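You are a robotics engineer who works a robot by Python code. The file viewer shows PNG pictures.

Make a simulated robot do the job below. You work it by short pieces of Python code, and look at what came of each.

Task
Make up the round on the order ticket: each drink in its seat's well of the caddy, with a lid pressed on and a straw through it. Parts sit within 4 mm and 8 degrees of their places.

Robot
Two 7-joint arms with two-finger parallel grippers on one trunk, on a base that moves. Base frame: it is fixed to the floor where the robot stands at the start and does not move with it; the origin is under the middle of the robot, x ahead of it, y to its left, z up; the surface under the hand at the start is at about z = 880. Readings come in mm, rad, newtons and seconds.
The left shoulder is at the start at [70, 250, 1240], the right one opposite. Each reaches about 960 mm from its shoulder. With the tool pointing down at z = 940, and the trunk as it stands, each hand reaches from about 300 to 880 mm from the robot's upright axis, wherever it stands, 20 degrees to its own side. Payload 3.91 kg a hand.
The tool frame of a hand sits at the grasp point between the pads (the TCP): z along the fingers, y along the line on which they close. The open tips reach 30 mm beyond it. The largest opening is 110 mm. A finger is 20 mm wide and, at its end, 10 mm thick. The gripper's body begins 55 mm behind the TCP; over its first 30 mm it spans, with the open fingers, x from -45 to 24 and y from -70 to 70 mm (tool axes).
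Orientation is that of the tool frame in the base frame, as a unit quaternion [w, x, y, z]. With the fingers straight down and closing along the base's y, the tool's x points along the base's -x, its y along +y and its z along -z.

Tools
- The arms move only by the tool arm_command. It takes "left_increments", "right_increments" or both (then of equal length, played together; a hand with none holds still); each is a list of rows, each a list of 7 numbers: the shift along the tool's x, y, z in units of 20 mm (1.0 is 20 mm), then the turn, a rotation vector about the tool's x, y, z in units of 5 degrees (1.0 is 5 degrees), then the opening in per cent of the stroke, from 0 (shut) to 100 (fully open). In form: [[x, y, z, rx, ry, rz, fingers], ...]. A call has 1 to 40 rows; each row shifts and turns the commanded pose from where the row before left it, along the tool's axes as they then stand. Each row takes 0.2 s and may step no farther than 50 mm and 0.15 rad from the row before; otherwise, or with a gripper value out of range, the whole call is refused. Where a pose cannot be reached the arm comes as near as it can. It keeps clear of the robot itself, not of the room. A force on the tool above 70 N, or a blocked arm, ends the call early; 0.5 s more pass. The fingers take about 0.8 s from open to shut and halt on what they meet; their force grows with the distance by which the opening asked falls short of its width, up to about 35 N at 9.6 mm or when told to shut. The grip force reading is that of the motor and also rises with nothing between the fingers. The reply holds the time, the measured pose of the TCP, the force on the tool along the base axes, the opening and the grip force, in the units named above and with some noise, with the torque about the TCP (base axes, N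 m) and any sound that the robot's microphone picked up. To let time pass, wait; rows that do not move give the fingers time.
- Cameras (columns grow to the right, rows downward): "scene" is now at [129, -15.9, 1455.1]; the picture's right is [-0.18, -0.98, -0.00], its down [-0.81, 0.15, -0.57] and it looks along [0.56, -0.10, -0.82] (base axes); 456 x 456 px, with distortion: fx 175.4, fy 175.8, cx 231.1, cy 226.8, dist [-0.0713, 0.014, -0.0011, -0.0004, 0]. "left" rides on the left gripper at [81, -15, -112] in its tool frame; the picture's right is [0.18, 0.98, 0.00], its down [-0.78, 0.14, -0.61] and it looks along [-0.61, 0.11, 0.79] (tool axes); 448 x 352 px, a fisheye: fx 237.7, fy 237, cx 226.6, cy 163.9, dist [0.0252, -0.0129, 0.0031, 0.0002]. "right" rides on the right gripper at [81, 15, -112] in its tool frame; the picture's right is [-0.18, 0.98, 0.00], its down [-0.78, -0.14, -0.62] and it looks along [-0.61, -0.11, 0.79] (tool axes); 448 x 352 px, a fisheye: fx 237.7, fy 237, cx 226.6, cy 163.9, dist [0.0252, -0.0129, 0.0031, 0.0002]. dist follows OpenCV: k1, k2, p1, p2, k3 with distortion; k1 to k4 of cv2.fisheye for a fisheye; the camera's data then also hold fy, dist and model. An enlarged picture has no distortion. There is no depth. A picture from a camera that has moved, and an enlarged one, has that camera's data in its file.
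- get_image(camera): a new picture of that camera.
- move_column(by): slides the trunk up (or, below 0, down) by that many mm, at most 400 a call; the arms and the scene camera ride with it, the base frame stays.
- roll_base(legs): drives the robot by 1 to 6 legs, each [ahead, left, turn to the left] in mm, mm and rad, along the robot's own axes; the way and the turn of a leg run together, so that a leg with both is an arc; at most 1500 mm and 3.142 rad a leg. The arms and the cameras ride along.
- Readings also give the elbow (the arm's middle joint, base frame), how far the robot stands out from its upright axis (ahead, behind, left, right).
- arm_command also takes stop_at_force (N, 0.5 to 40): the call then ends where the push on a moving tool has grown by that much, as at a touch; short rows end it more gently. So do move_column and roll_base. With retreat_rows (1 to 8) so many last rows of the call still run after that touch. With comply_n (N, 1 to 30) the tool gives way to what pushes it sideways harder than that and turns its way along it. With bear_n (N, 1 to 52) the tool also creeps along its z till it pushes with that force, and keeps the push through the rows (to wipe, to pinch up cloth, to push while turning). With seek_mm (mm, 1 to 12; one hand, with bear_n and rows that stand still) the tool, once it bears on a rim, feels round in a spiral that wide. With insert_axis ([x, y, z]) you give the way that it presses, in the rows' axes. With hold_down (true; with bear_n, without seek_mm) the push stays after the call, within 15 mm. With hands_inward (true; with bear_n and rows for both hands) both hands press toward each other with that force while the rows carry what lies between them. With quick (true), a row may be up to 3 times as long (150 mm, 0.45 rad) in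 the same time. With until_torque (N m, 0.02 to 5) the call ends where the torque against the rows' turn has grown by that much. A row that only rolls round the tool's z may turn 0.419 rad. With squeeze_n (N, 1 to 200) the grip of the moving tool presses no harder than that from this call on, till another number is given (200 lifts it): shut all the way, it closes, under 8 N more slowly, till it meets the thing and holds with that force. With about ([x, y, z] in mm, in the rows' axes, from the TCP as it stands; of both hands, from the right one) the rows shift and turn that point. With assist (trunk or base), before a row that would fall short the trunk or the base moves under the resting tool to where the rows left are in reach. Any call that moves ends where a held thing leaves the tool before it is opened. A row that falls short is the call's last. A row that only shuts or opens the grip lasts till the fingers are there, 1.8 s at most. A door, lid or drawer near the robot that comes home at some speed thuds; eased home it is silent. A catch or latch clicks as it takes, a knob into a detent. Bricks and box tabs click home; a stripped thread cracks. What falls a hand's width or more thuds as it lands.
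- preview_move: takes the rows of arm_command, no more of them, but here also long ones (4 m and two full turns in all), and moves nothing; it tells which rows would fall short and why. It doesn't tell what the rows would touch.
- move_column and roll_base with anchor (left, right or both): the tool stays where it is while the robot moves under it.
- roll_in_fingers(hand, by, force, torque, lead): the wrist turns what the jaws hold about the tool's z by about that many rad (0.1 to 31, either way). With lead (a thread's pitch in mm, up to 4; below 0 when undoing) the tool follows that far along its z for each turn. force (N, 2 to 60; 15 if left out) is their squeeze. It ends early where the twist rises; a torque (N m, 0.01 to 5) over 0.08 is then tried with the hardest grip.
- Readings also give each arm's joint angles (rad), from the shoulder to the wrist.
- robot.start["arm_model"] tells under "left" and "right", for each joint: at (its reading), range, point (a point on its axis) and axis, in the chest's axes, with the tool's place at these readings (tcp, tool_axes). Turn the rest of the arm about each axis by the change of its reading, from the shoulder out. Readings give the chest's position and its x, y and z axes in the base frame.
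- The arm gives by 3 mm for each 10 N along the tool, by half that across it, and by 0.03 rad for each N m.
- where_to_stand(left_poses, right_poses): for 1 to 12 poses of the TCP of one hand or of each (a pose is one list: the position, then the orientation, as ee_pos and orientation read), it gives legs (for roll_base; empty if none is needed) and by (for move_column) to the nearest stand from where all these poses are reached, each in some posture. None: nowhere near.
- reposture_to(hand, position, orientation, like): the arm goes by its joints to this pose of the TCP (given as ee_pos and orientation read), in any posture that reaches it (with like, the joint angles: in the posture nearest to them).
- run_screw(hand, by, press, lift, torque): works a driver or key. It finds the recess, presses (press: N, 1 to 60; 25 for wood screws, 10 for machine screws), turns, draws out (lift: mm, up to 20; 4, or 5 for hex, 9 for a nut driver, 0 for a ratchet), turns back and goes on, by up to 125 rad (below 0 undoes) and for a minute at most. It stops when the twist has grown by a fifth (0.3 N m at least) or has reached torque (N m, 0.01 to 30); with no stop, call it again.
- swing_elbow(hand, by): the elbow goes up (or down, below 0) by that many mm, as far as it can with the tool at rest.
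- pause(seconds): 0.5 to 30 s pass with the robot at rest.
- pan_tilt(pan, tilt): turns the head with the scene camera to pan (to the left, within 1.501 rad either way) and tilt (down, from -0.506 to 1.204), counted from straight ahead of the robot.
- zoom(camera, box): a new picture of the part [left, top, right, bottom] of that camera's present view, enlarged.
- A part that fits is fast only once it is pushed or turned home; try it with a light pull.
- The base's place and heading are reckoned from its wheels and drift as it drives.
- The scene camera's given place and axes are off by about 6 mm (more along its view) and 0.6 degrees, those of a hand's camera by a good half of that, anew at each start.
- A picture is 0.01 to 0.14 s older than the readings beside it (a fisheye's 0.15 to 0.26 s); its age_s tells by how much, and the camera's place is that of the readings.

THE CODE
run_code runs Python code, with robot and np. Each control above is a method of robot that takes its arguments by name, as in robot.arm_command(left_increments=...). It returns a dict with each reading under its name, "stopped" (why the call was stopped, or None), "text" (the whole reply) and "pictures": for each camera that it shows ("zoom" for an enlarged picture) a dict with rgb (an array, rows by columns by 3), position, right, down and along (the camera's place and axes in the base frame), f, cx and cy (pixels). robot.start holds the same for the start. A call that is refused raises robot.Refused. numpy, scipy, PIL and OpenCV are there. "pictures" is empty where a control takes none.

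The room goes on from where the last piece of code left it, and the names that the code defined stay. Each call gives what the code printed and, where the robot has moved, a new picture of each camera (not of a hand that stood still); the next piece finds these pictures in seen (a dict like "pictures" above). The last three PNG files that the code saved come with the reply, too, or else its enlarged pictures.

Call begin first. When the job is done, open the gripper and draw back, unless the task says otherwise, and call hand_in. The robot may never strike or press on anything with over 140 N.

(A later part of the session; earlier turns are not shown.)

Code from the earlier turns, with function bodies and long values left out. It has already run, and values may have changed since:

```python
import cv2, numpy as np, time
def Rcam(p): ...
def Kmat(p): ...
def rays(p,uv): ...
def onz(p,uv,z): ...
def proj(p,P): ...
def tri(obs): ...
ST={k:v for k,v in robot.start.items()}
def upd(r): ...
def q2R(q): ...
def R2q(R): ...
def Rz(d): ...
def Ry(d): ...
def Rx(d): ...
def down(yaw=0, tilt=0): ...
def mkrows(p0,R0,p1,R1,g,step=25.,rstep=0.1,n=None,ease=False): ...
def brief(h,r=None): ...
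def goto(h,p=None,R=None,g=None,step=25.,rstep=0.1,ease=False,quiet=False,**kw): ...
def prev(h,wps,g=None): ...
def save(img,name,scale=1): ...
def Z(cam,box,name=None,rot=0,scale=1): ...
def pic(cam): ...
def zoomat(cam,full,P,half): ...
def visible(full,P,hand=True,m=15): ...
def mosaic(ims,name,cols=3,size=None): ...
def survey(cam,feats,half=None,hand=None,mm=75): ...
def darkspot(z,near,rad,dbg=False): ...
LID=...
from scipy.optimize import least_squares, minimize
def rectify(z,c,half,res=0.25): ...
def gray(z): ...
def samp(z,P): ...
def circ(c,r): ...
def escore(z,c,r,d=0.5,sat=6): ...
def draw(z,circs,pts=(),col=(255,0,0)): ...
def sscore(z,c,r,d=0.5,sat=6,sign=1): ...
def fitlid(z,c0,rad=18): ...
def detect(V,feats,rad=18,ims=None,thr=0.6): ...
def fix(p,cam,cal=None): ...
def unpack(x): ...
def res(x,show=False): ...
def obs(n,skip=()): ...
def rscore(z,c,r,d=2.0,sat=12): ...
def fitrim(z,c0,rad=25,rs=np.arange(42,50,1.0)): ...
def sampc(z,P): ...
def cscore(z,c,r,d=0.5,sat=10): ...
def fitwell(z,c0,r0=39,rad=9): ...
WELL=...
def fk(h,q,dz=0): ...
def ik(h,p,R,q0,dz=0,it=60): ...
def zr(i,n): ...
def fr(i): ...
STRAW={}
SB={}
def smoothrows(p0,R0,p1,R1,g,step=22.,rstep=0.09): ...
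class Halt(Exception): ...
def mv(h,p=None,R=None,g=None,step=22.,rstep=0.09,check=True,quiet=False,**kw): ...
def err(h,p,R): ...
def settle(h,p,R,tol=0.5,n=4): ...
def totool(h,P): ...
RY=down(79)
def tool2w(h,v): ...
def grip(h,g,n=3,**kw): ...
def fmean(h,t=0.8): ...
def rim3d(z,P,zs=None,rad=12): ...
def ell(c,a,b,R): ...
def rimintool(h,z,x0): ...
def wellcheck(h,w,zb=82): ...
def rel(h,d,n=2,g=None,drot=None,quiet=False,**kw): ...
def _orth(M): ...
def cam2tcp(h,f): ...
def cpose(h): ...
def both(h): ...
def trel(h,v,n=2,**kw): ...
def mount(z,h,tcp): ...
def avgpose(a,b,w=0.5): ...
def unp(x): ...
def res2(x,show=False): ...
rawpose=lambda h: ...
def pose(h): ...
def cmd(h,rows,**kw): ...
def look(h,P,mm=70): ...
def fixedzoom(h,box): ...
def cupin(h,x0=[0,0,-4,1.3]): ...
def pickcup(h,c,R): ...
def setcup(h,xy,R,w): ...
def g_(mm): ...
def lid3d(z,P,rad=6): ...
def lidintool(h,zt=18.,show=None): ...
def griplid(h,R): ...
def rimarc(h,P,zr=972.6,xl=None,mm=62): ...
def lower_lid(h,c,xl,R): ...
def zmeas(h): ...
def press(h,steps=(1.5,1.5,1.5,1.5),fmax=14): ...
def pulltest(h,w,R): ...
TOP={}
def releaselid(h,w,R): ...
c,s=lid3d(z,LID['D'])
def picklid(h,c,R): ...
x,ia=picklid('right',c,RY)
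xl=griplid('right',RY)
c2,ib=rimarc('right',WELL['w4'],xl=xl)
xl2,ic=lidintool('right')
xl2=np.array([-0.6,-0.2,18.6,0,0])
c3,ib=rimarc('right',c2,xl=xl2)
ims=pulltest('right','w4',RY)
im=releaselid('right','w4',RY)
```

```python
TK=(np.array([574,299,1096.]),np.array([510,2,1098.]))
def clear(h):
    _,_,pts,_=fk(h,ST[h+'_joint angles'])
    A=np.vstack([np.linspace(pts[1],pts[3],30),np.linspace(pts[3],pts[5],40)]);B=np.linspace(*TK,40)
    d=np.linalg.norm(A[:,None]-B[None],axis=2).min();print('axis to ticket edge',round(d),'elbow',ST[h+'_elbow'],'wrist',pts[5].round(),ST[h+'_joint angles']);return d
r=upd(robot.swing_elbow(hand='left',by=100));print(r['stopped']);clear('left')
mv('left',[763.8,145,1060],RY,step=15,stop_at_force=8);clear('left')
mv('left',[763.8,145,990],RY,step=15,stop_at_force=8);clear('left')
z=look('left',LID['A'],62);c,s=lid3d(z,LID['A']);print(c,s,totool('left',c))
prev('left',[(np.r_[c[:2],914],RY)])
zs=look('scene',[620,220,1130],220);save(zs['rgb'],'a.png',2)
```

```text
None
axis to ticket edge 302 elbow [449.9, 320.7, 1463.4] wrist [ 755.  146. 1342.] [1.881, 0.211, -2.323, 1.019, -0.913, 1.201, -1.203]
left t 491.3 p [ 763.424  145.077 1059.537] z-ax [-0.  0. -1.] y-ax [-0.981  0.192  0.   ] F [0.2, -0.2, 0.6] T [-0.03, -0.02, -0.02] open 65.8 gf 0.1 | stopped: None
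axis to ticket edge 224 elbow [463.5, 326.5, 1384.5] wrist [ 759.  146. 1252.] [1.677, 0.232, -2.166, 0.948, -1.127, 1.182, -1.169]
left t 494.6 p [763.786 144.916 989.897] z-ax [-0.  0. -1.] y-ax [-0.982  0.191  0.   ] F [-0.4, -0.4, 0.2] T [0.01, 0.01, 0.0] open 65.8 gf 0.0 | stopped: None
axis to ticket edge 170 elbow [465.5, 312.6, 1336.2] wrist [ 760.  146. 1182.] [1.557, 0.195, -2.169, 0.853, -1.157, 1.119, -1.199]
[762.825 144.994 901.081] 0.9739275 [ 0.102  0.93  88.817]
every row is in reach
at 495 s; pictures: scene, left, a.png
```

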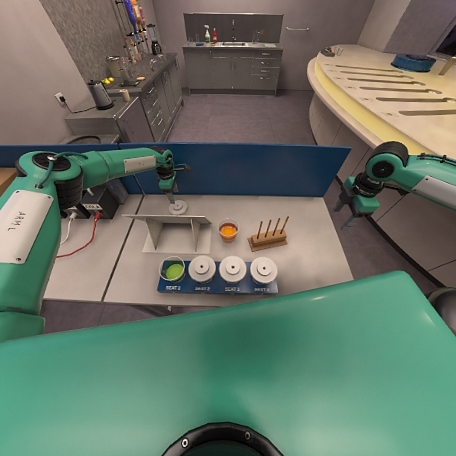

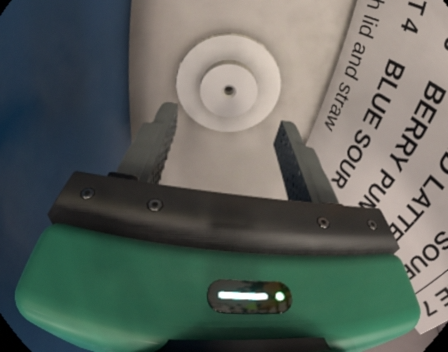

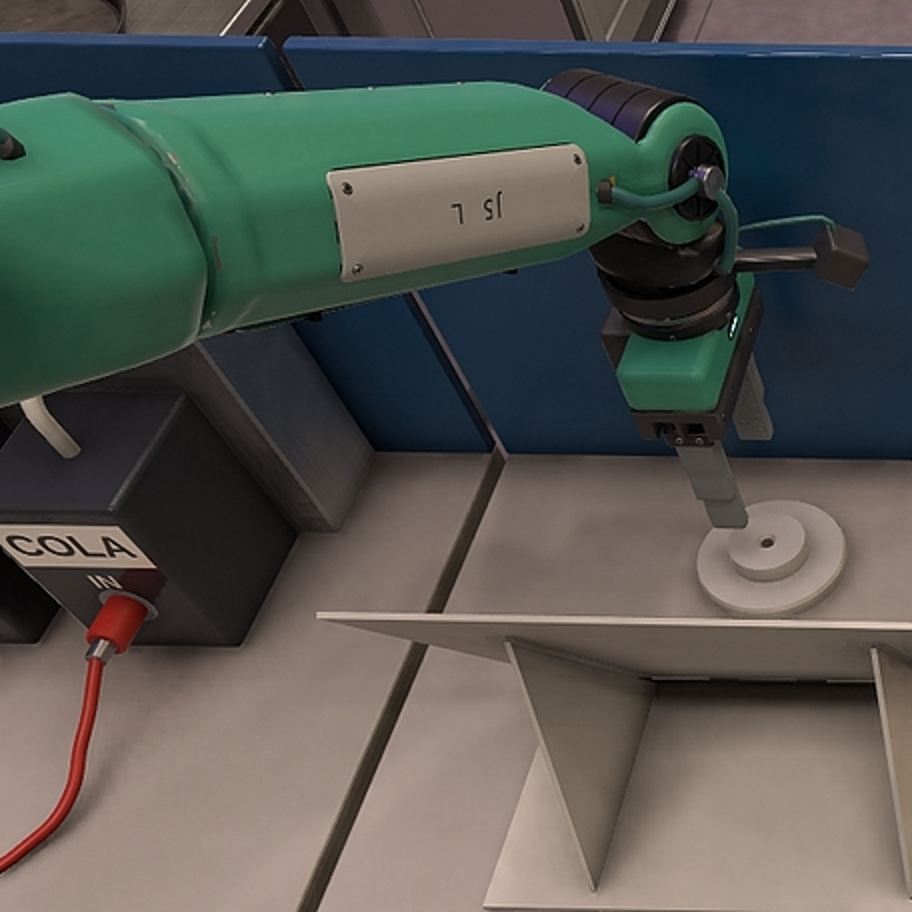

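```python
x,ia=picklid('left',c,RY);clear('left')
if not(17<x[2]<20 and np.abs(x[:2]).max()<2.5): save(ia,'a.png',2);raise Halt('check')
xl=griplid('left',RY)
```

```text
left t 496.4 p [762.852 145.393 944.953] z-ax [-0.001 -0.    -1.   ] y-ax [-0.982  0.191  0.001] F [0.1, 0.8, -0.8] T [-0.06, 0.01, 0.0] open 64.1 gf 0.1 | stopped: None
lid [763.707 144.191 902.6  ] 24.939980563679487 0.9433794 [ 1.01  -1.102 42.352]
left t 498.6 p [763.943 144.134 925.021] z-ax [-0.001  0.    -1.   ] y-ax [-0.982  0.191  0.001] F [-0.8, 0.0, -0.8] T [-0.01, 0.0, -0.01] open 64.1 gf 0.0 | stopped: None
left t 501.0 p [764.247 144.093 920.919] z-ax [-0.001 -0.001 -1.   ] y-ax [-0.981  0.193  0.001] F [-0.4, -1.0, 1.1] T [-0.02, -0.01, -0.01] open 64.1 gf 0.0 | stopped: stopped in row 9 (left hand): the force on the tool changed by as much as was asked; the commanded pose now lies on the row's line, as far along as the tool got
    stopped in row 9 (left hand) : the force on the tool changed by as much as was asked; the commanded pose now lies on the row's line, as far along as the tool got
(array([-0.3,  0.7, -0.1]), array([-0.03, -0.05, -0.03]))
lid top in tool [-0.558  0.816 18.041] tilt deg [0.128 0.153] score 1.24 open 64.1
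axis to ticket edge 115 elbow [461.8, 284.1, 1284.4] wrist [ 760.  145. 1113.] [1.421, 0.136, -2.159, 0.695, -1.175, 1.073, -1.264]
left t 502.7 p [764.25  144.149 921.016] z-ax [-0.002  0.    -1.   ] y-ax [-0.981  0.194  0.002] F [-0.6, -0.5, 0.2] T [-0.03, -0.07, 0.01] open 50.8 gf 20.1 | stopped: None
(array([ 0.4, -0.1,  1.1]), array([-0.01, -0.03,  0.  ]))
left t 504.7 p [764.486 144.271 932.88 ] z-ax [-0.001  0.001 -1.   ] y-ax [-0.981  0.192  0.001] F [0.0, 0.1, -0.2] T [-0.01, 0.02, 0.0] open 50.8 gf 20.8 | stopped: None
lid top in tool [-0.358  0.055 18.032] tilt deg [0.148 0.184] score 1.14 open 50.8
left t 506.5 p [764.023 144.274 970.901] z-ax [-0.001  0.001 -1.   ] y-ax [-0.982  0.19   0.001] F [0.0, -0.3, 0.5] T [0.0, 0.01, 0.0] open 50.8 gf 20.6 | stopped: None
lid top in tool [-0.386  0.048 18.028] tilt deg [-0.102  0.301] score 1.01 open 50.8
at 506 s; pictures: scene, left, a.png
```

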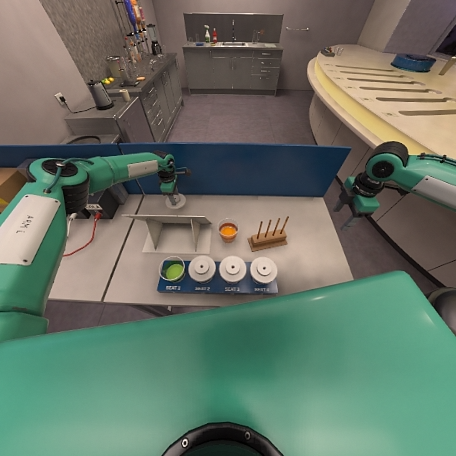

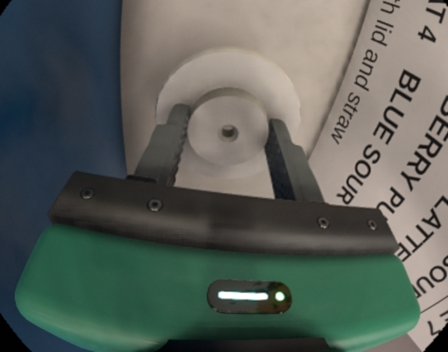

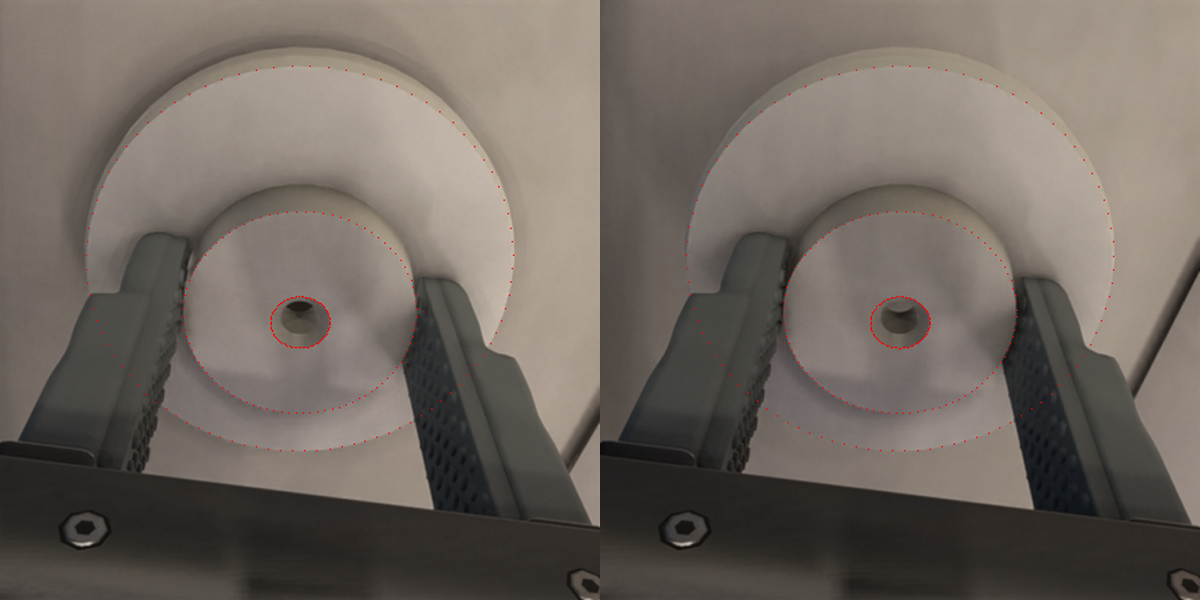

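```python
mv('left',[750,145,1190],RY,step=22)
mv('left',[400,148,1190],RY,step=28);clear('left')
mv('left',[397.5,148.4,1110],RY,step=20)
c1,ia=rimarc('left',WELL['w1'],xl=xl)
mv('left',np.r_[c1[:2],1070],RY,step=15)
c2,ib=rimarc('left',c1,xl=xl)
xl2,ic=lidintool('left');clear('left')
mosaic([ia,ib,ic],'a.png',3,520)
```

```text
left t 509.3 p [ 749.652  144.492 1190.396] z-ax [-0.001  0.002 -1.   ] y-ax [-0.982  0.189  0.001] F [0.0, 0.4, 0.4] T [-0.01, 0.0, 0.02] open 50.8 gf 20.5 | stopped: None
left t 512.9 p [ 399.442  147.76  1190.038] z-ax [ 0.001  0.002 -1.   ] y-ax [-0.981  0.192 -0.   ] F [-0.5, 0.0, 0.4] T [0.01, -0.01, 0.02] open 50.8 gf 20.3 | stopped: None
axis to ticket edge 319 elbow [342.6, 475.4, 1546.5] wrist [ 395.  149. 1382.] [2.208, 0.641, -2.19, 2.332, -1.321, 1.1, -0.293]
left t 515.0 p [ 397.688  148.843 1109.44 ] z-ax [ 0.002 -0.002 -1.   ] y-ax [-0.981  0.192 -0.002] F [0.1, 0.3, -0.1] T [0.02, 0.01, 0.01] open 50.8 gf 20.4 | stopped: None
rim [396.617 148.666 972.6  ] score 0.99 pts 25 in tool [  0.127   1.314 136.838]
left t 516.5 p [ 396.769  148.419 1070.028] z-ax [ 0.001  0.    -1.   ] y-ax [-0.982  0.19  -0.001] F [0.2, -0.9, 0.5] T [0.0, 0.04, 0.04] open 50.8 gf 20.6 | stopped: None
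rim [397.269 148.443 972.6  ] score 0.99 pts 14 in tool [-0.071 -0.396 97.429]
lid top in tool [-0.371 -0.064 18.015] tilt deg [0.67 0.51] score 1.07 open 50.8
axis to ticket edge 221 elbow [393.7, 468.4, 1449.7] wrist [ 391.  150. 1261.] [1.866, 0.621, -2.231, 2.3, -1.723, 1.054, -0.119]
at 516 s; pictures: scene, left, a.png
```

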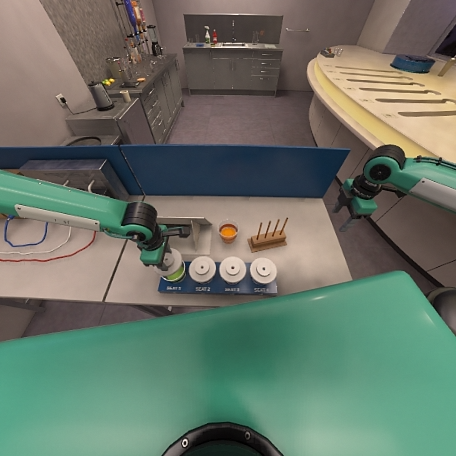

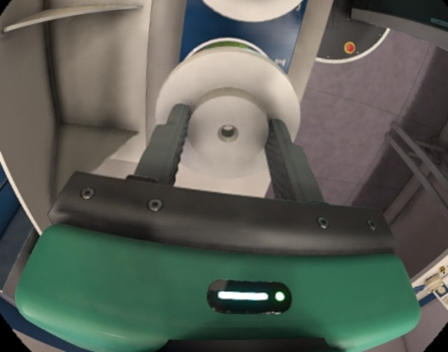

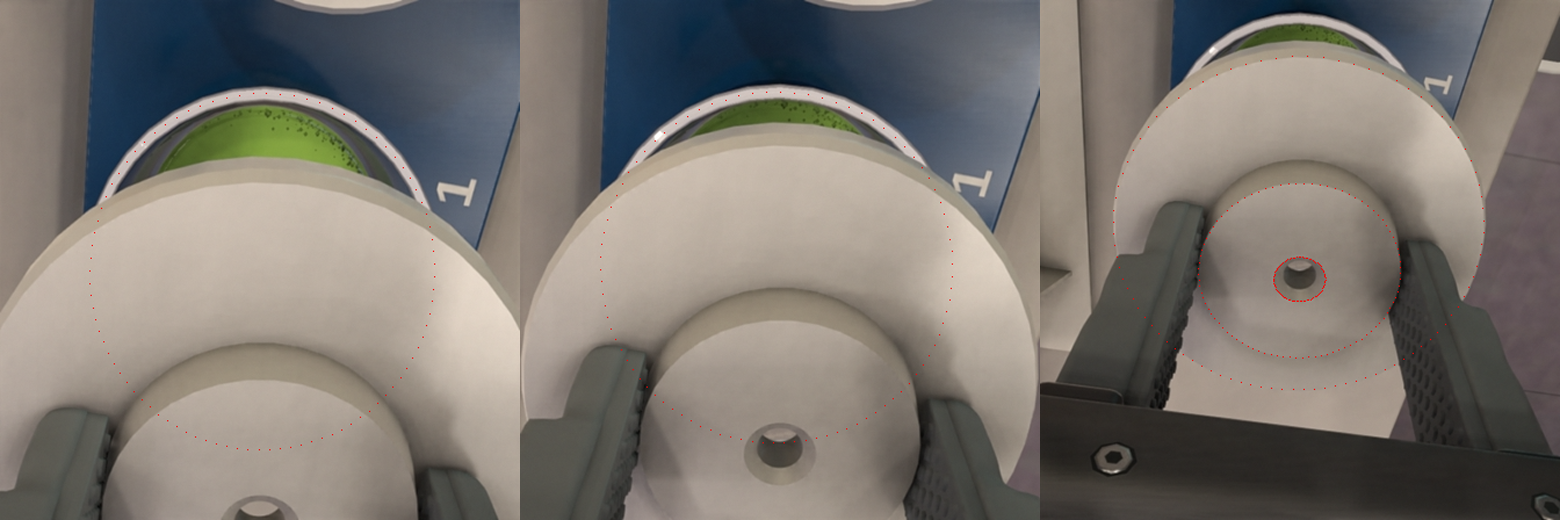

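```python
xy=lower_lid('left',c2,xl2,RY)
if pose('left')[0][2]>1010.5: raise Halt('high')
press('left')
ims=pulltest('left','w1',RY)
im=releaselid('left','w1',RY);mosaic(ims+[im],'a.png',4,390)
mv('left',[395,160,1120],RY,step=20)
mv('left',[380,420,1200],down(40),step=30)
zs=look('scene',[365,-10,940],260);save(zs['rgb'],'b.png',2);print(TOP)
```

```text
left t 519.2 p [ 397.114  148.259 1019.891] z-ax [ 0.001  0.    -1.   ] y-ax [-0.982  0.19  -0.001] F [-0.3, -0.3, -0.4] T [0.05, -0.03, 0.0] open 50.8 gf 20.3 | stopped: None
left t 522.9 p [ 397.323  147.709 1007.279] z-ax [ 0.002  0.    -1.   ] y-ax [-0.982  0.188 -0.002] F [-0.4, -0.8, 0.5] T [-0.04, 0.03, 0.0] open 50.8 gf 20.8 | stopped: stopped in row 16 (left hand): the force on the tool changed by as much as was asked; the commanded pose now lies on the row's line, as far along as the tool got
    heard : snap
    stopped in row 16 (left hand) : the force on the tool changed by as much as was asked; the commanded pose now lies on the row's line, as far along as the tool got
(array([-1. , -0.7,  0.1]), array([ 0.01,  0.02, -0.02]))
1.5 [ 397.374  147.594 1007.205] [-0.28  0.15  4.02] None None
3.0 [ 397.371  147.612 1007.169] [1.21 0.45 9.7 ] None None
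4.5 [ 397.365  147.408 1007.153] [-0.96  1.44 14.71] None None
back [ 396.946  148.218 1007.737] [0.75, -0.12, 1.83] None
pull [ 1.  -0.5  2.6] [-0.8 -0.5 -1.2] [1.1 0.6 1.6]
left t 536.5 p [ 396.647  148.6   1007.227] z-ax [ 0.002  0.002 -1.   ] y-ax [-0.982  0.188 -0.002] F [0.3, 0.1, 1.4] T [-0.02, 0.0, 0.0] open 65.5 gf 0.1 | stopped: None
left t 538.4 p [ 396.621  148.592 1039.963] z-ax [ 0.     0.001 -1.   ] y-ax [-0.982  0.19  -0.   ] F [0.2, -0.1, -0.2] T [0.03, 0.0, 0.02] open 65.5 gf 0.0 | stopped: None
lid top in tool [-1.262 -0.171 50.057] tilt deg [0.13  0.294] score 1.59 open 65.5
top [397.053 149.831 989.907]
left t 540.2 p [ 394.915  160.031 1119.762] z-ax [ 0.001  0.001 -1.   ] y-ax [-0.982  0.19  -0.001] F [-0.9, 0.1, -0.1] T [0.03, -0.01, 0.0] open 65.5 gf 0.1 | stopped: None
left t 543.8 p [ 380.77   420.112 1199.397] z-ax [ 0.    -0.002 -1.   ] y-ax [-0.643  0.766 -0.002] F [-0.7, 0.6, 0.1] T [-0.03, 0.04, 0.01] open 65.5 gf 0.0 | stopped: None
{'w2': array([376.77 ,  40.649, 990.618]), 'w3': array([357.458, -67.274, 989.822]), 'w4': array([ 334.472, -176.41 ,  990.971]), 'w1': array([397.053, 149.831, 989.907])}
at 544 s; pictures: scene, left, a.png, b.png
```

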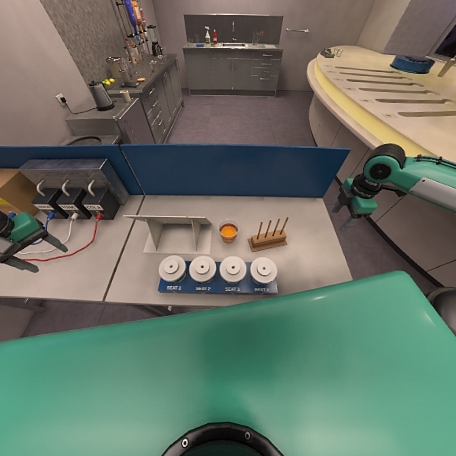

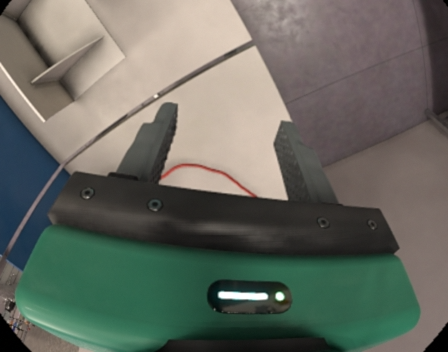

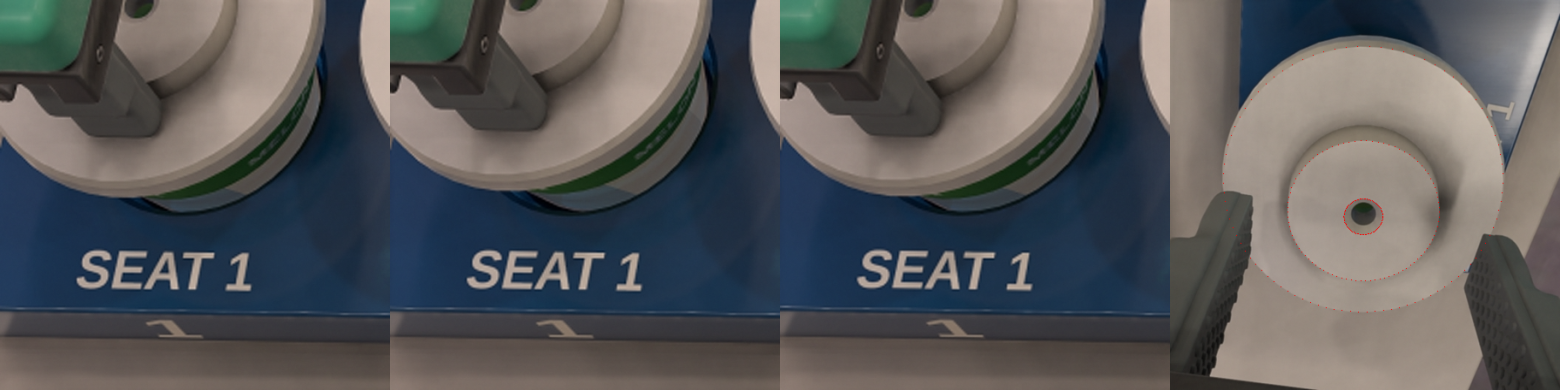

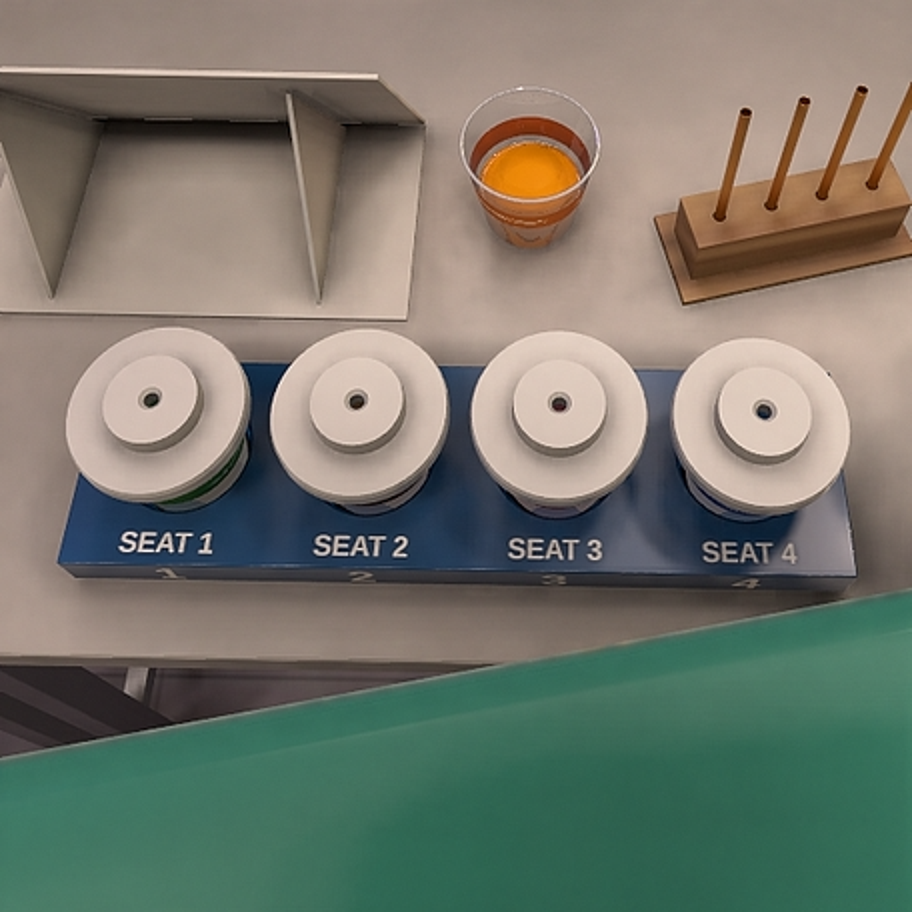

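```python
mv('right',[497.6,-309.2,1150],RY,g=g_(30),step=28)
mv('right',[497.6,-309.2,1090],RY,step=15)
def mark(z,pts,sc=2,circs=()):
    im=cv2.resize(z['rgb'],None,fx=sc,fy=sc,interpolation=cv2.INTER_CUBIC)
    for P in pts:
        u=(proj(z,P)[0]+.5)*sc-.5;cv2.drawMarker(im,tuple(int(round(x)) for x in u),(0,255,255),cv2.MARKER_CROSS,10,1)
    for c,r in circs:
        for u in (proj(z,circ(c,r))[::3]+.5)*sc-.5: cv2.circle(im,tuple(int(round(x)) for x in u),1,(0,255,255),-1)
    return im
za=look('right',STRAW[3],18);zb=look('right',SB[3]+[0,0,-2.6],25)
mosaic([mark(za,[STRAW[3]],1.5,[(STRAW[3],3.5)]),mark(zb,[SB[3]+[0,0,-2.6]],1.5)],'a.png',2)
```

```text
right t 546.7 p [ 497.251 -309.125 1150.06 ] z-ax [-0.001 -0.001 -1.   ] y-ax [-0.982  0.191  0.001] F [-0.5, 0.0, -0.1] T [-0.01, -0.03, -0.02] open 29.7 gf 0.0 | stopped: None
right t 548.7 p [ 497.643 -309.212 1090.072] z-ax [-0.001 -0.001 -1.   ] y-ax [-0.982  0.191  0.001] F [-0.6, 0.9, 0.2] T [-0.01, -0.04, -0.02] open 29.7 gf 0.2 | stopped: None
at 549 s; pictures: scene, right, a.png
```

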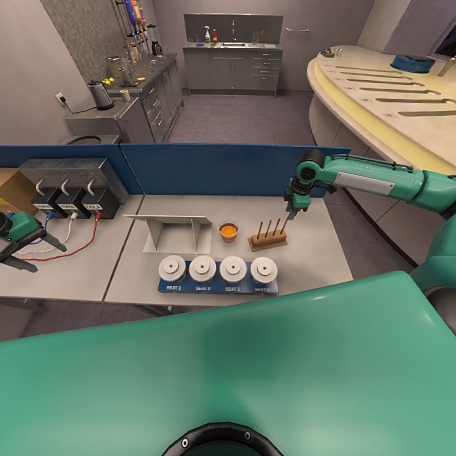

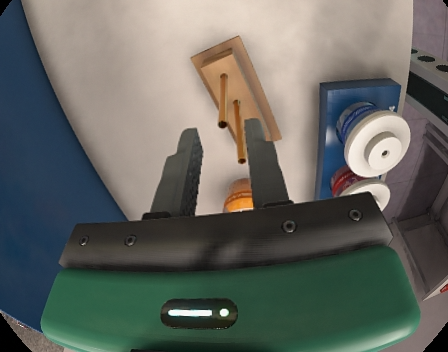

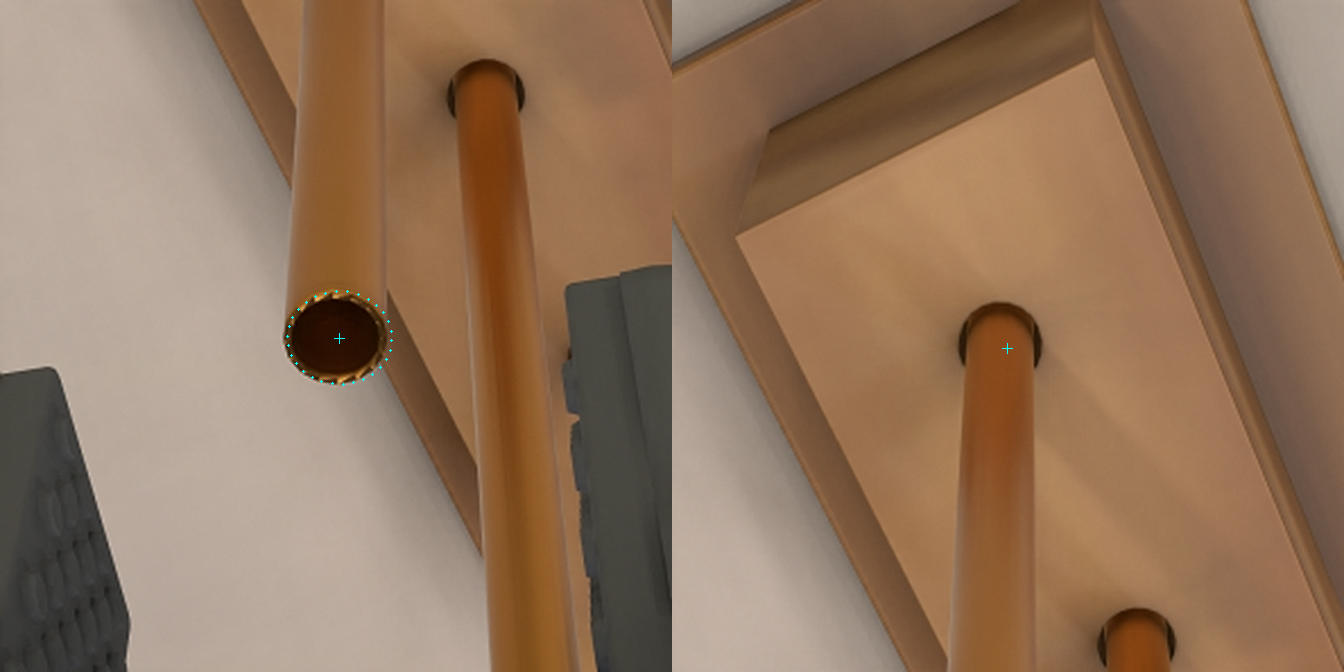

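```python
def pickstraw(k,xy):
    r=mv('right',np.r_[xy,1035],RY,g=g_(26),step=8,stop_at_force=4)
    if r['stopped']: raise Halt('touch')
    grip('right',0,n=2,squeeze_n=16);print(fmean('right',0.6),ST['right_opening'],ST['right_grip_force'])
    r=mv('right',np.r_[xy,1095],RY,step=4,stop_at_force=5)
    if r['stopped']: raise Halt('sticks')
    mv('right',np.r_[xy,1150],RY,step=15)
pickstraw(3,[497.8,-309.2])
tipw=tool2w('right',[0,0,150])
za=look('right',tipw,25);zb=look('scene',tipw+[0,0,60],110)
mosaic([mark(za,[tipw],1.5,[(tipw,3.5)]),mark(zb,[tipw,tool2w('right',[0,0,30])],1.5)],'a.png',2)
```

```text
right t 551.8 p [ 497.754 -308.956 1034.965] z-ax [ 0.    -0.001 -1.   ] y-ax [-0.982  0.191 -0.   ] F [-0.1, 0.5, 1.1] T [-0.04, 0.01, -0.02] open 25.6 gf 0.1 | stopped: None
right t 553.5 p [ 497.708 -308.721 1035.087] z-ax [ 0.    -0.001 -1.   ] y-ax [-0.982  0.191 -0.001] F [0.1, -0.2, 1.4] T [0.02, 0.01, 0.0] open 6.1 gf 15.8 | stopped: None
(array([0.3, 0. , 2.7]), array([ 0.02, -0.02,  0.03])) 6.1 15.6
right t 558.1 p [ 497.769 -309.114 1095.089] z-ax [ 0.    -0.001 -1.   ] y-ax [-0.982  0.191 -0.   ] F [-0.5, 0.4, -0.1] T [-0.01, 0.01, -0.01] open 6.1 gf 15.5 | stopped: None
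right t 559.8 p [ 497.73  -309.03  1149.881] z-ax [ 0.    -0.001 -1.   ] y-ax [-0.982  0.191 -0.001] F [-0.1, -1.1, 0.6] T [0.02, -0.02, 0.02] open 6.1 gf 15.5 | stopped: None
at 560 s; pictures: scene, right, a.png
```

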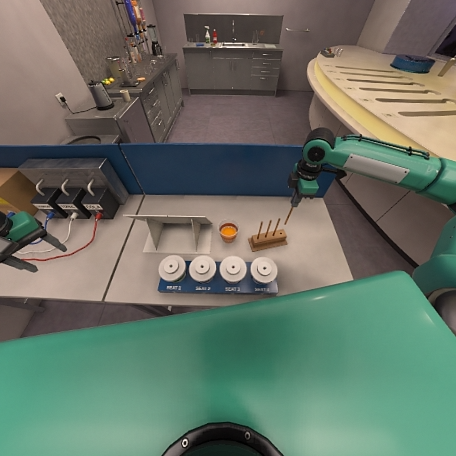

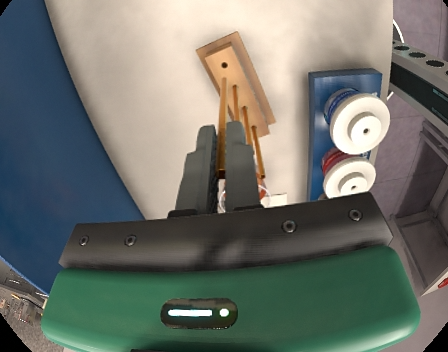

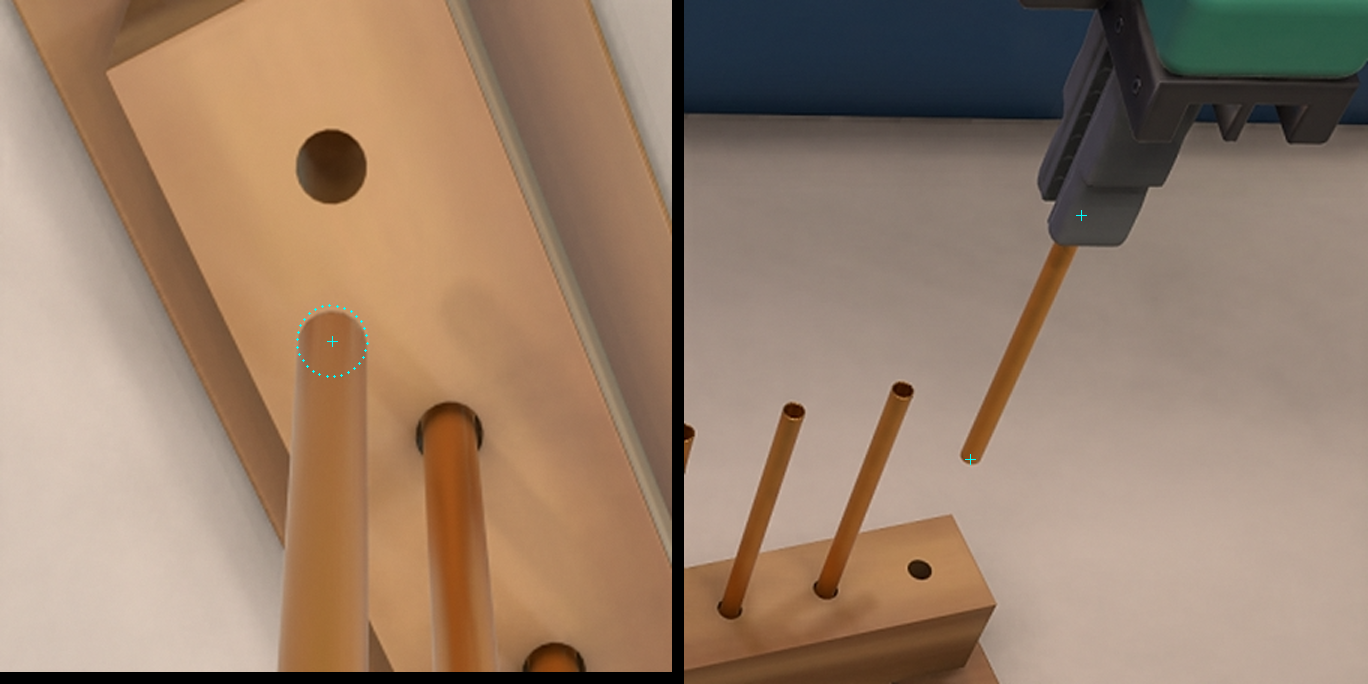

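```python
def tipintool(h,L=149.):
    P=tool2w(h,[0,0,L]);z=look(h,P,16);p,R=pose(h)
    rgb=cv2.GaussianBlur(z['rgb'].astype(np.float32),(0,0),1.0)
    zz=dict(z);zz['g']=(rgb[...,0]-rgb[...,2])/(rgb.sum(2)+20)*600
    th=np.linspace(-1.3,1.3,25);e=np.c_[np.cos(th),np.sin(th),0*th]
    zsd=np.linspace(-25,-2,12)
    def f(x):
        c=np.r_[x,L];s=0
        def pts(r): 
            side=np.vstack([c+np.c_[0*zsd,sg*r+0*zsd,zsd] for sg in(-1,1)])
            return p+np.vstack([c+r*e,side])@R.T
        return -np.nanmean(np.tanh((samp(zz,pts(3.2))-samp(zz,pts(3.8)))/40))
    g=min((f(np.array([a,b])),a,b) for a in np.arange(-5,5.1,.5) for b in np.arange(-4,4.1,.5))
    x=np.array(g[1:]);o=minimize(f,x,method='Nelder-Mead',options=dict(initial_simplex=np.r_[[x],x+0.3*np.eye(2)],xatol=0.01,fatol=1e-4))
    t=np.r_[o.x,L];print('tip in tool',t,round(-o.fun,2));return t,z
def aim(w,ztip=8.):
    h='right'
    x,im=lidintool(h,zt=pose(h)[0][2]-990.3)
    t,z=tipintool(h)
    hole=tool2w(h,x[:3]);tip=tool2w(h,t)
    print('hole',hole,'tip',tip,'diff',hole-tip)
    zs=look('scene',hole,35)
    ims=[cv2.resize(im,(560,560)),mark(z,[tip,hole],1.25,[(tip,3.5),(hole,6.4)]),cv2.resize(zs['rgb'],(560,560),interpolation=cv2.INTER_CUBIC)]
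    return hole,tip,ims
mv('right',[410,-305,1172],RY,step=22)
mv('right',[397,149,1172],RY,step=28)
mv('right',[397,149,1149],RY,step=8)
hole,tip,ims=aim('w1');mosaic(ims,'a.png',3)
```

```text
right t 561.7 p [ 410.189 -304.404 1171.956] z-ax [ 0.001 -0.002 -1.   ] y-ax [-0.982  0.191 -0.002] F [-0.2, 0.3, 0.2] T [-0.02, -0.02, 0.03] open 6.1 gf 16.1 | stopped: None
right t 566.3 p [ 396.21   148.762 1171.449] z-ax [ 0.001  0.    -1.   ] y-ax [-0.982  0.19  -0.001] F [-0.4, 0.0, -0.2] T [0.01, 0.01, 0.0] open 6.1 gf 16.3 | stopped: None
right t 567.5 p [ 396.579  149.049 1148.701] z-ax [ 0.001  0.    -1.   ] y-ax [-0.982  0.19  -0.   ] F [-0.1, -0.2, 0.2] T [0.01, 0.0, 0.05] open 6.1 gf 15.8 | stopped: None
lid top in tool [ -0.742  -0.289 161.056] tilt deg [-0.013 -0.033] score 2.1 open 6.1
tip in tool [ -0.477  -0.078 149.   ] 0.87
hole [397.087 149.789 987.646] tip [396.824 149.565 999.702] diff [  0.264   0.224 -12.056]
at 568 s; pictures: scene, right, a.png
```

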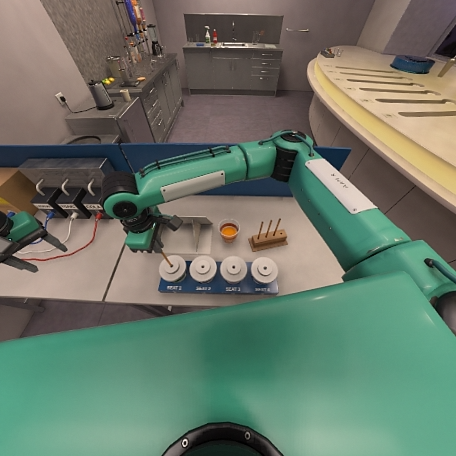

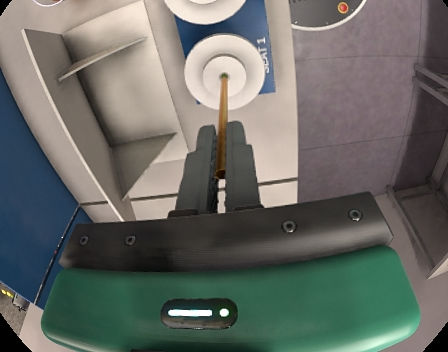

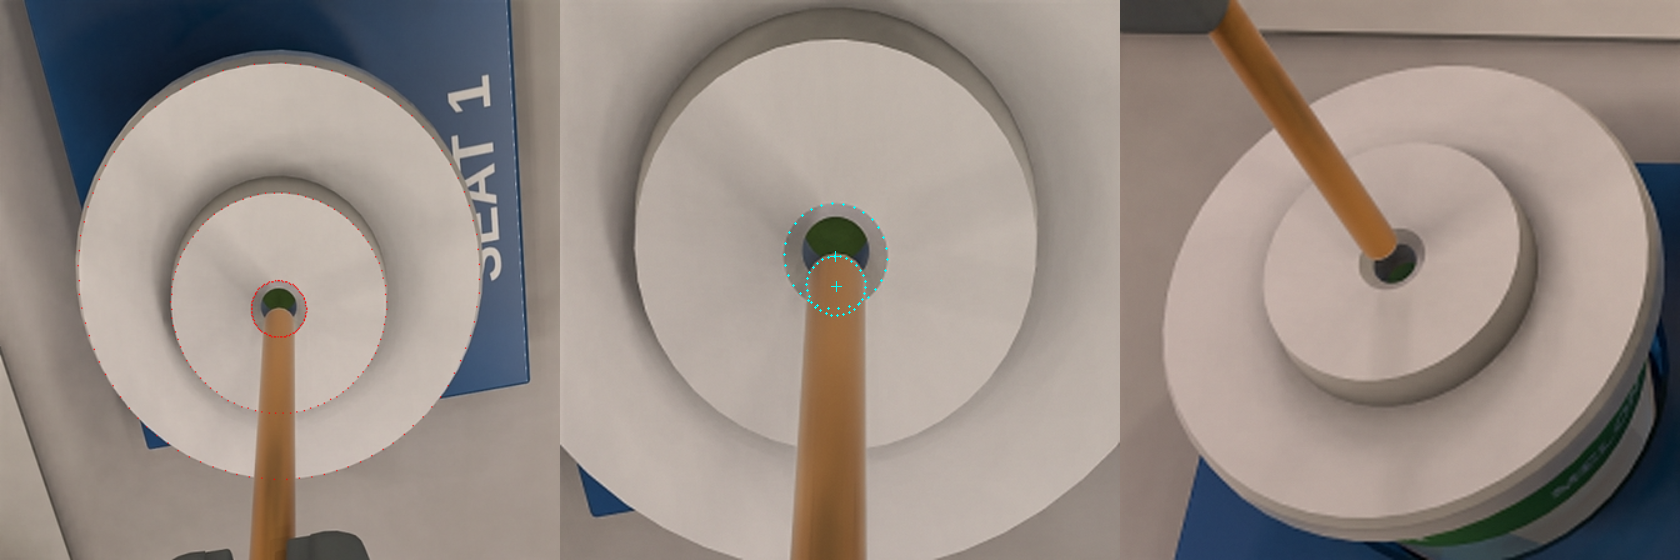

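```python
p=pose('right')[0]
r=mv('right',[p[0]+0.2,p[1]-0.1,1115],RY,step=1.5,stop_at_force=3.5)
print(fmean('right',0.8))
hole=np.r_[hole[:2],990.]
za=look('right',hole,25);zs=look('scene',hole,35);mosaic([za['rgb'],zs['rgb']],'a.png',2,600)
```

```text
right t 572.9 p [ 396.499  149.055 1114.944] z-ax [ 0.  0. -1.] y-ax [-0.982  0.191 -0.   ] F [-0.2, 0.1, -0.2] T [0.0, 0.02, 0.01] open 6.1 gf 16.6 | stopped: None
(array([ 0.5, -0.2, -0.1]), array([-0.03,  0.01,  0.02]))
at 574 s; pictures: scene, right, a.png
```

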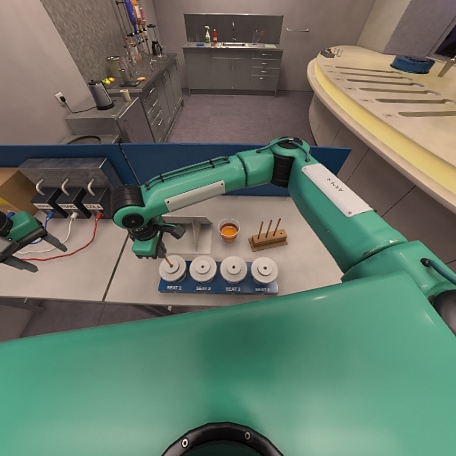

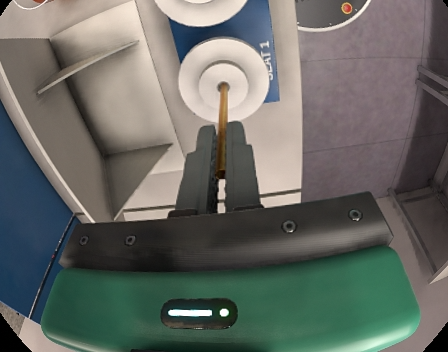

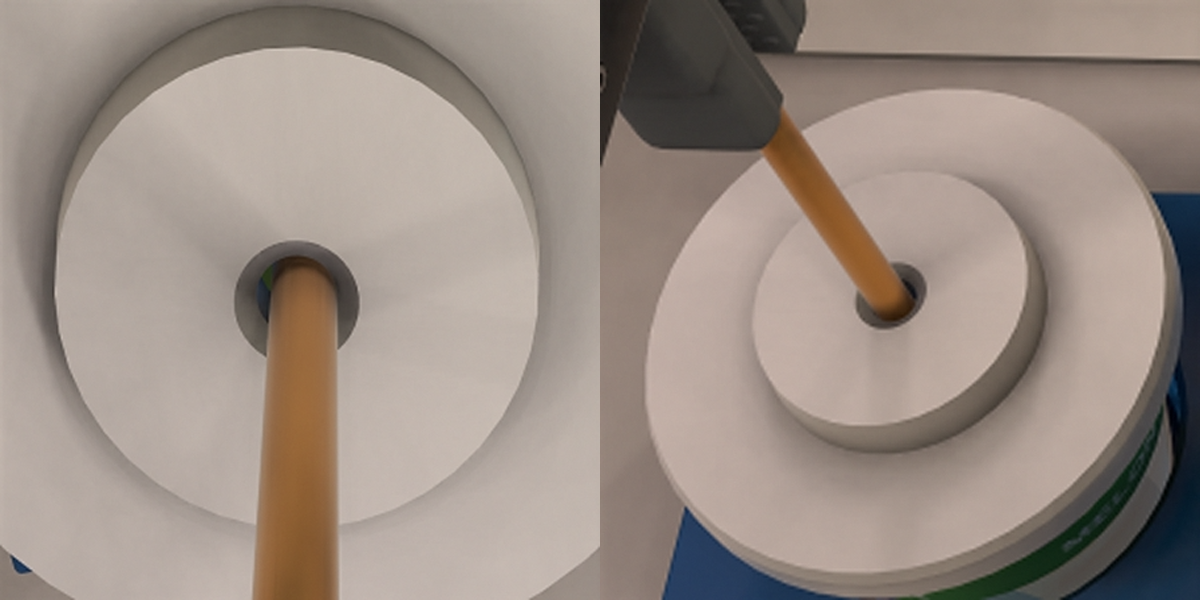

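```python
def finish_straw(w,dxy=(0,0)):
    xy=pose('right')[0][:2]+dxy
    r=mv('right',np.r_[xy,1048],RY,step=4,stop_at_force=3.5)
    if r['stopped']: raise Halt('resists')
    r=mv('right',np.r_[xy,1030],RY,step=1,stop_at_force=2.5)
    print(fmean('right',0.8))
    if pose('right')[0][2]>1044: raise Halt('high')
    grip('right',g_(26),n=3)
    mv('right',np.r_[xy,1110],RY,step=10)
    za=look('right',np.r_[xy,1015],45);zs=look('scene',np.r_[xy,1010],70);mosaic([za['rgb'],zs['rgb']],'b.png',2,600)
finish_straw('w1',(0.4,-0.1))
```

```text
right t 578.2 p [ 396.865  148.905 1047.859] z-ax [ 0.001  0.    -1.   ] y-ax [-0.982  0.191 -0.   ] F [-0.1, 0.5, -0.1] T [0.02, -0.03, 0.02] open 6.1 gf 15.9 | stopped: None
right t 580.7 p [ 396.018  149.715 1042.124] z-ax [ 0.003  0.001 -1.   ] y-ax [-0.982  0.19  -0.003] F [1.3, 0.1, -0.5] T [0.01, -0.02, 0.02] open 6.1 gf 16.3 | stopped: stopped in row 10 (right hand): the force on the tool changed by as much as was asked; the commanded pose now lies on the row's line, as far along as the tool got
    stopped in row 10 (right hand) : the force on the tool changed by as much as was asked; the commanded pose now lies on the row's line, as far along as the tool got
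(array([ 1.2, -0.3,  0.1]), array([ 0.03, -0.03,  0.  ]))
right t 582.5 p [ 395.792  149.658 1042.137] z-ax [ 0.002  0.001 -1.   ] y-ax [-0.982  0.19  -0.002] F [-0.7, 0.1, -0.7] T [-0.03, 0.01, -0.02] open 26.3 gf 0.0 | stopped: None
right t 584.7 p [ 397.034  148.748 1109.868] z-ax [ 0. -0. -1.] y-ax [-0.982  0.191 -0.   ] F [0.3, 0.2, -0.2] T [0.0, -0.01, -0.03] open 26.3 gf 0.0 | stopped: None
at 585 s; pictures: scene, right, b.png
```

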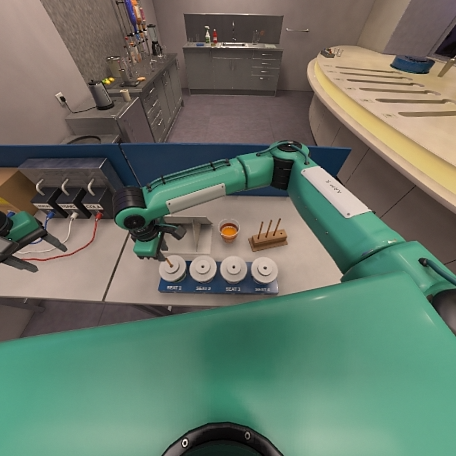

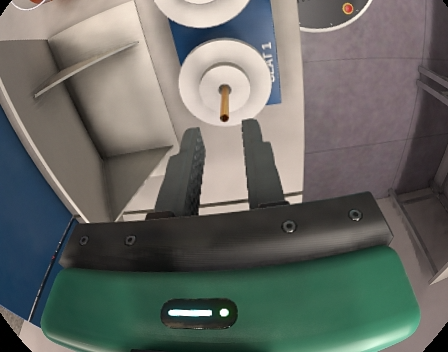

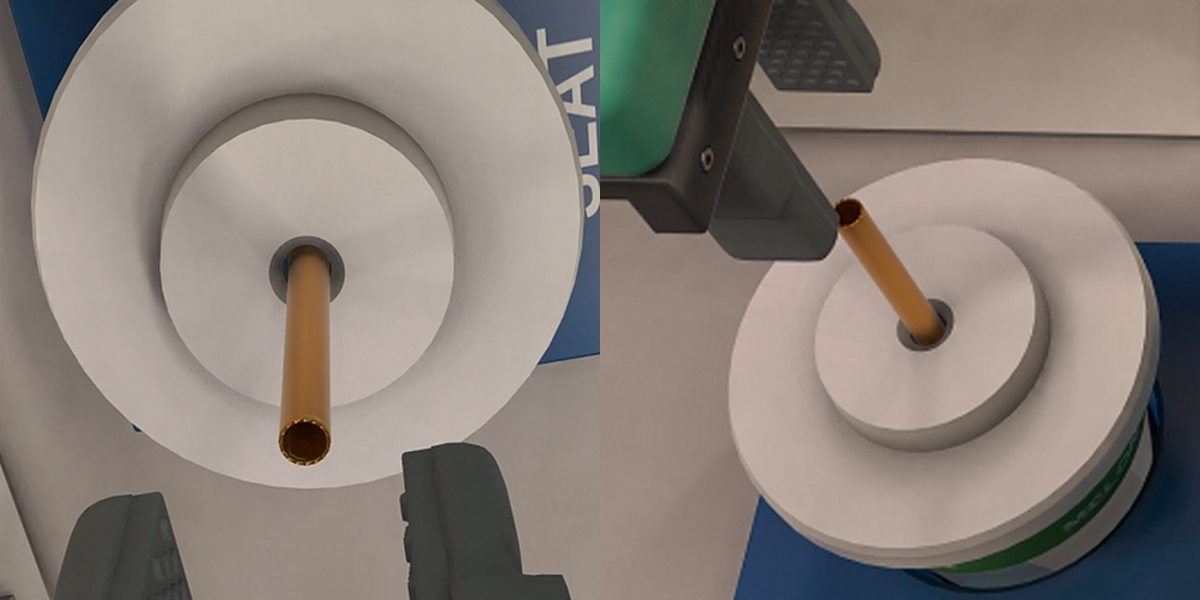

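```python
def strawtop(k):
    z=look('right',STRAW[k],14);zt=STRAW[k][2]
    def f(x):
        c=np.r_[x,zt];return -np.nanmean(np.tanh((samp(z,circ(c,3.3))-samp(z,circ(c,2.3)))/40))
    g=min((f(STRAW[k][:2]+[a,b]),a,b) for a in np.arange(-4,4.1,.4) for b in np.arange(-4,4.1,.4))
    c=np.r_[STRAW[k][:2]+g[1:],zt];print('straw top',c,round(-g[0],2),'in tool',totool('right',c))
    if -g[0]<0.4: raise Halt('straw not seen')
    return c,mark(z,[c],1.25,[(c,3.5)])
def fetch(k,w):
    p=pose('right')[0]
    mv('right',np.r_[p[:2],1135],RY,step=20,quiet=True)
    mv('right',[420,min(p[1],-170),1135],RY,step=30,quiet=True)
    mv('right',np.r_[STRAW[k][:2],1125],RY,g=g_(30),step=22,quiet=True)
    mv('right',np.r_[STRAW[k][:2],1090],RY,step=12)
    c,im0=strawtop(k)
    pickstraw(k,c[:2])
    mv('right',np.r_[c[:2],1172],RY,step=15,quiet=True)
    mv('right',[400,c[1],1172],RY,step=22,quiet=True)
    mv('right',np.r_[TOP[w][:2],1172],RY,step=25,quiet=True)
    mv('right',np.r_[TOP[w][:2],1149],RY,step=8)
    hole,tip,ims=aim(w);mosaic([im0]+ims,'a.png',2)
    return hole,tip
hole,tip=fetch(2,'w2')
```

```text
right t 592.5 p [ 495.622 -273.163 1089.745] z-ax [-0.001  0.    -1.   ] y-ax [-0.982  0.191  0.001] F [0.7, -0.4, -0.3] T [0.03, 0.02, 0.0] open 30.4 gf 0.1 | stopped: None
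straw top [ 495.465 -273.529 1044.735] 0.73 in tool [ 0.394  0.031 45.011]
right t 595.4 p [ 495.528 -273.594 1035.091] z-ax [-0.001  0.    -1.   ] y-ax [-0.982  0.191  0.001] F [0.1, -0.2, -0.1] T [0.0, 0.0, -0.02] open 26.3 gf 0.1 | stopped: None
right t 597.1 p [ 495.524 -273.761 1034.989] z-ax [-0.002 -0.    -1.   ] y-ax [-0.982  0.191  0.002] F [0.2, 0.1, -1.1] T [-0.03, 0.0, 0.02] open 6.4 gf 18.5 | stopped: None
(array([ 0.1,  0.1, -0.2]), array([ 0.  ,  0.02, -0.03])) 6.4 18.5
right t 601.9 p [ 495.53  -273.603 1094.983] z-ax [-0.001 -0.    -1.   ] y-ax [-0.982  0.191  0.   ] F [-0.8, 0.2, 0.1] T [0.0, 0.0, 0.0] open 6.4 gf 18.0 | stopped: None
right t 603.6 p [ 495.438 -273.42  1149.963] z-ax [ 0.    -0.001 -1.   ] y-ax [-0.982  0.191 -0.001] F [0.2, 0.3, -0.9] T [-0.02, -0.01, 0.0] open 6.4 gf 17.7 | stopped: None
right t 611.7 p [ 376.815   40.878 1148.765] z-ax [ 0.  0. -1.] y-ax [-0.982  0.191 -0.   ] F [0.6, -0.1, -0.2] T [-0.02, 0.01, -0.02] open 6.4 gf 18.2 | stopped: None
lid top in tool [  0.717  -0.313 159.327] tilt deg [ 0.026 -0.144] score 2.1 open 6.4
tip in tool [ -1.899  -0.191 149.   ] 0.86
hole [377.045  40.149 989.438] tip [377.42   42.738 999.765] diff [ -0.375  -2.589 -10.327]
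at 612 s; pictures: scene, right, a.png
```

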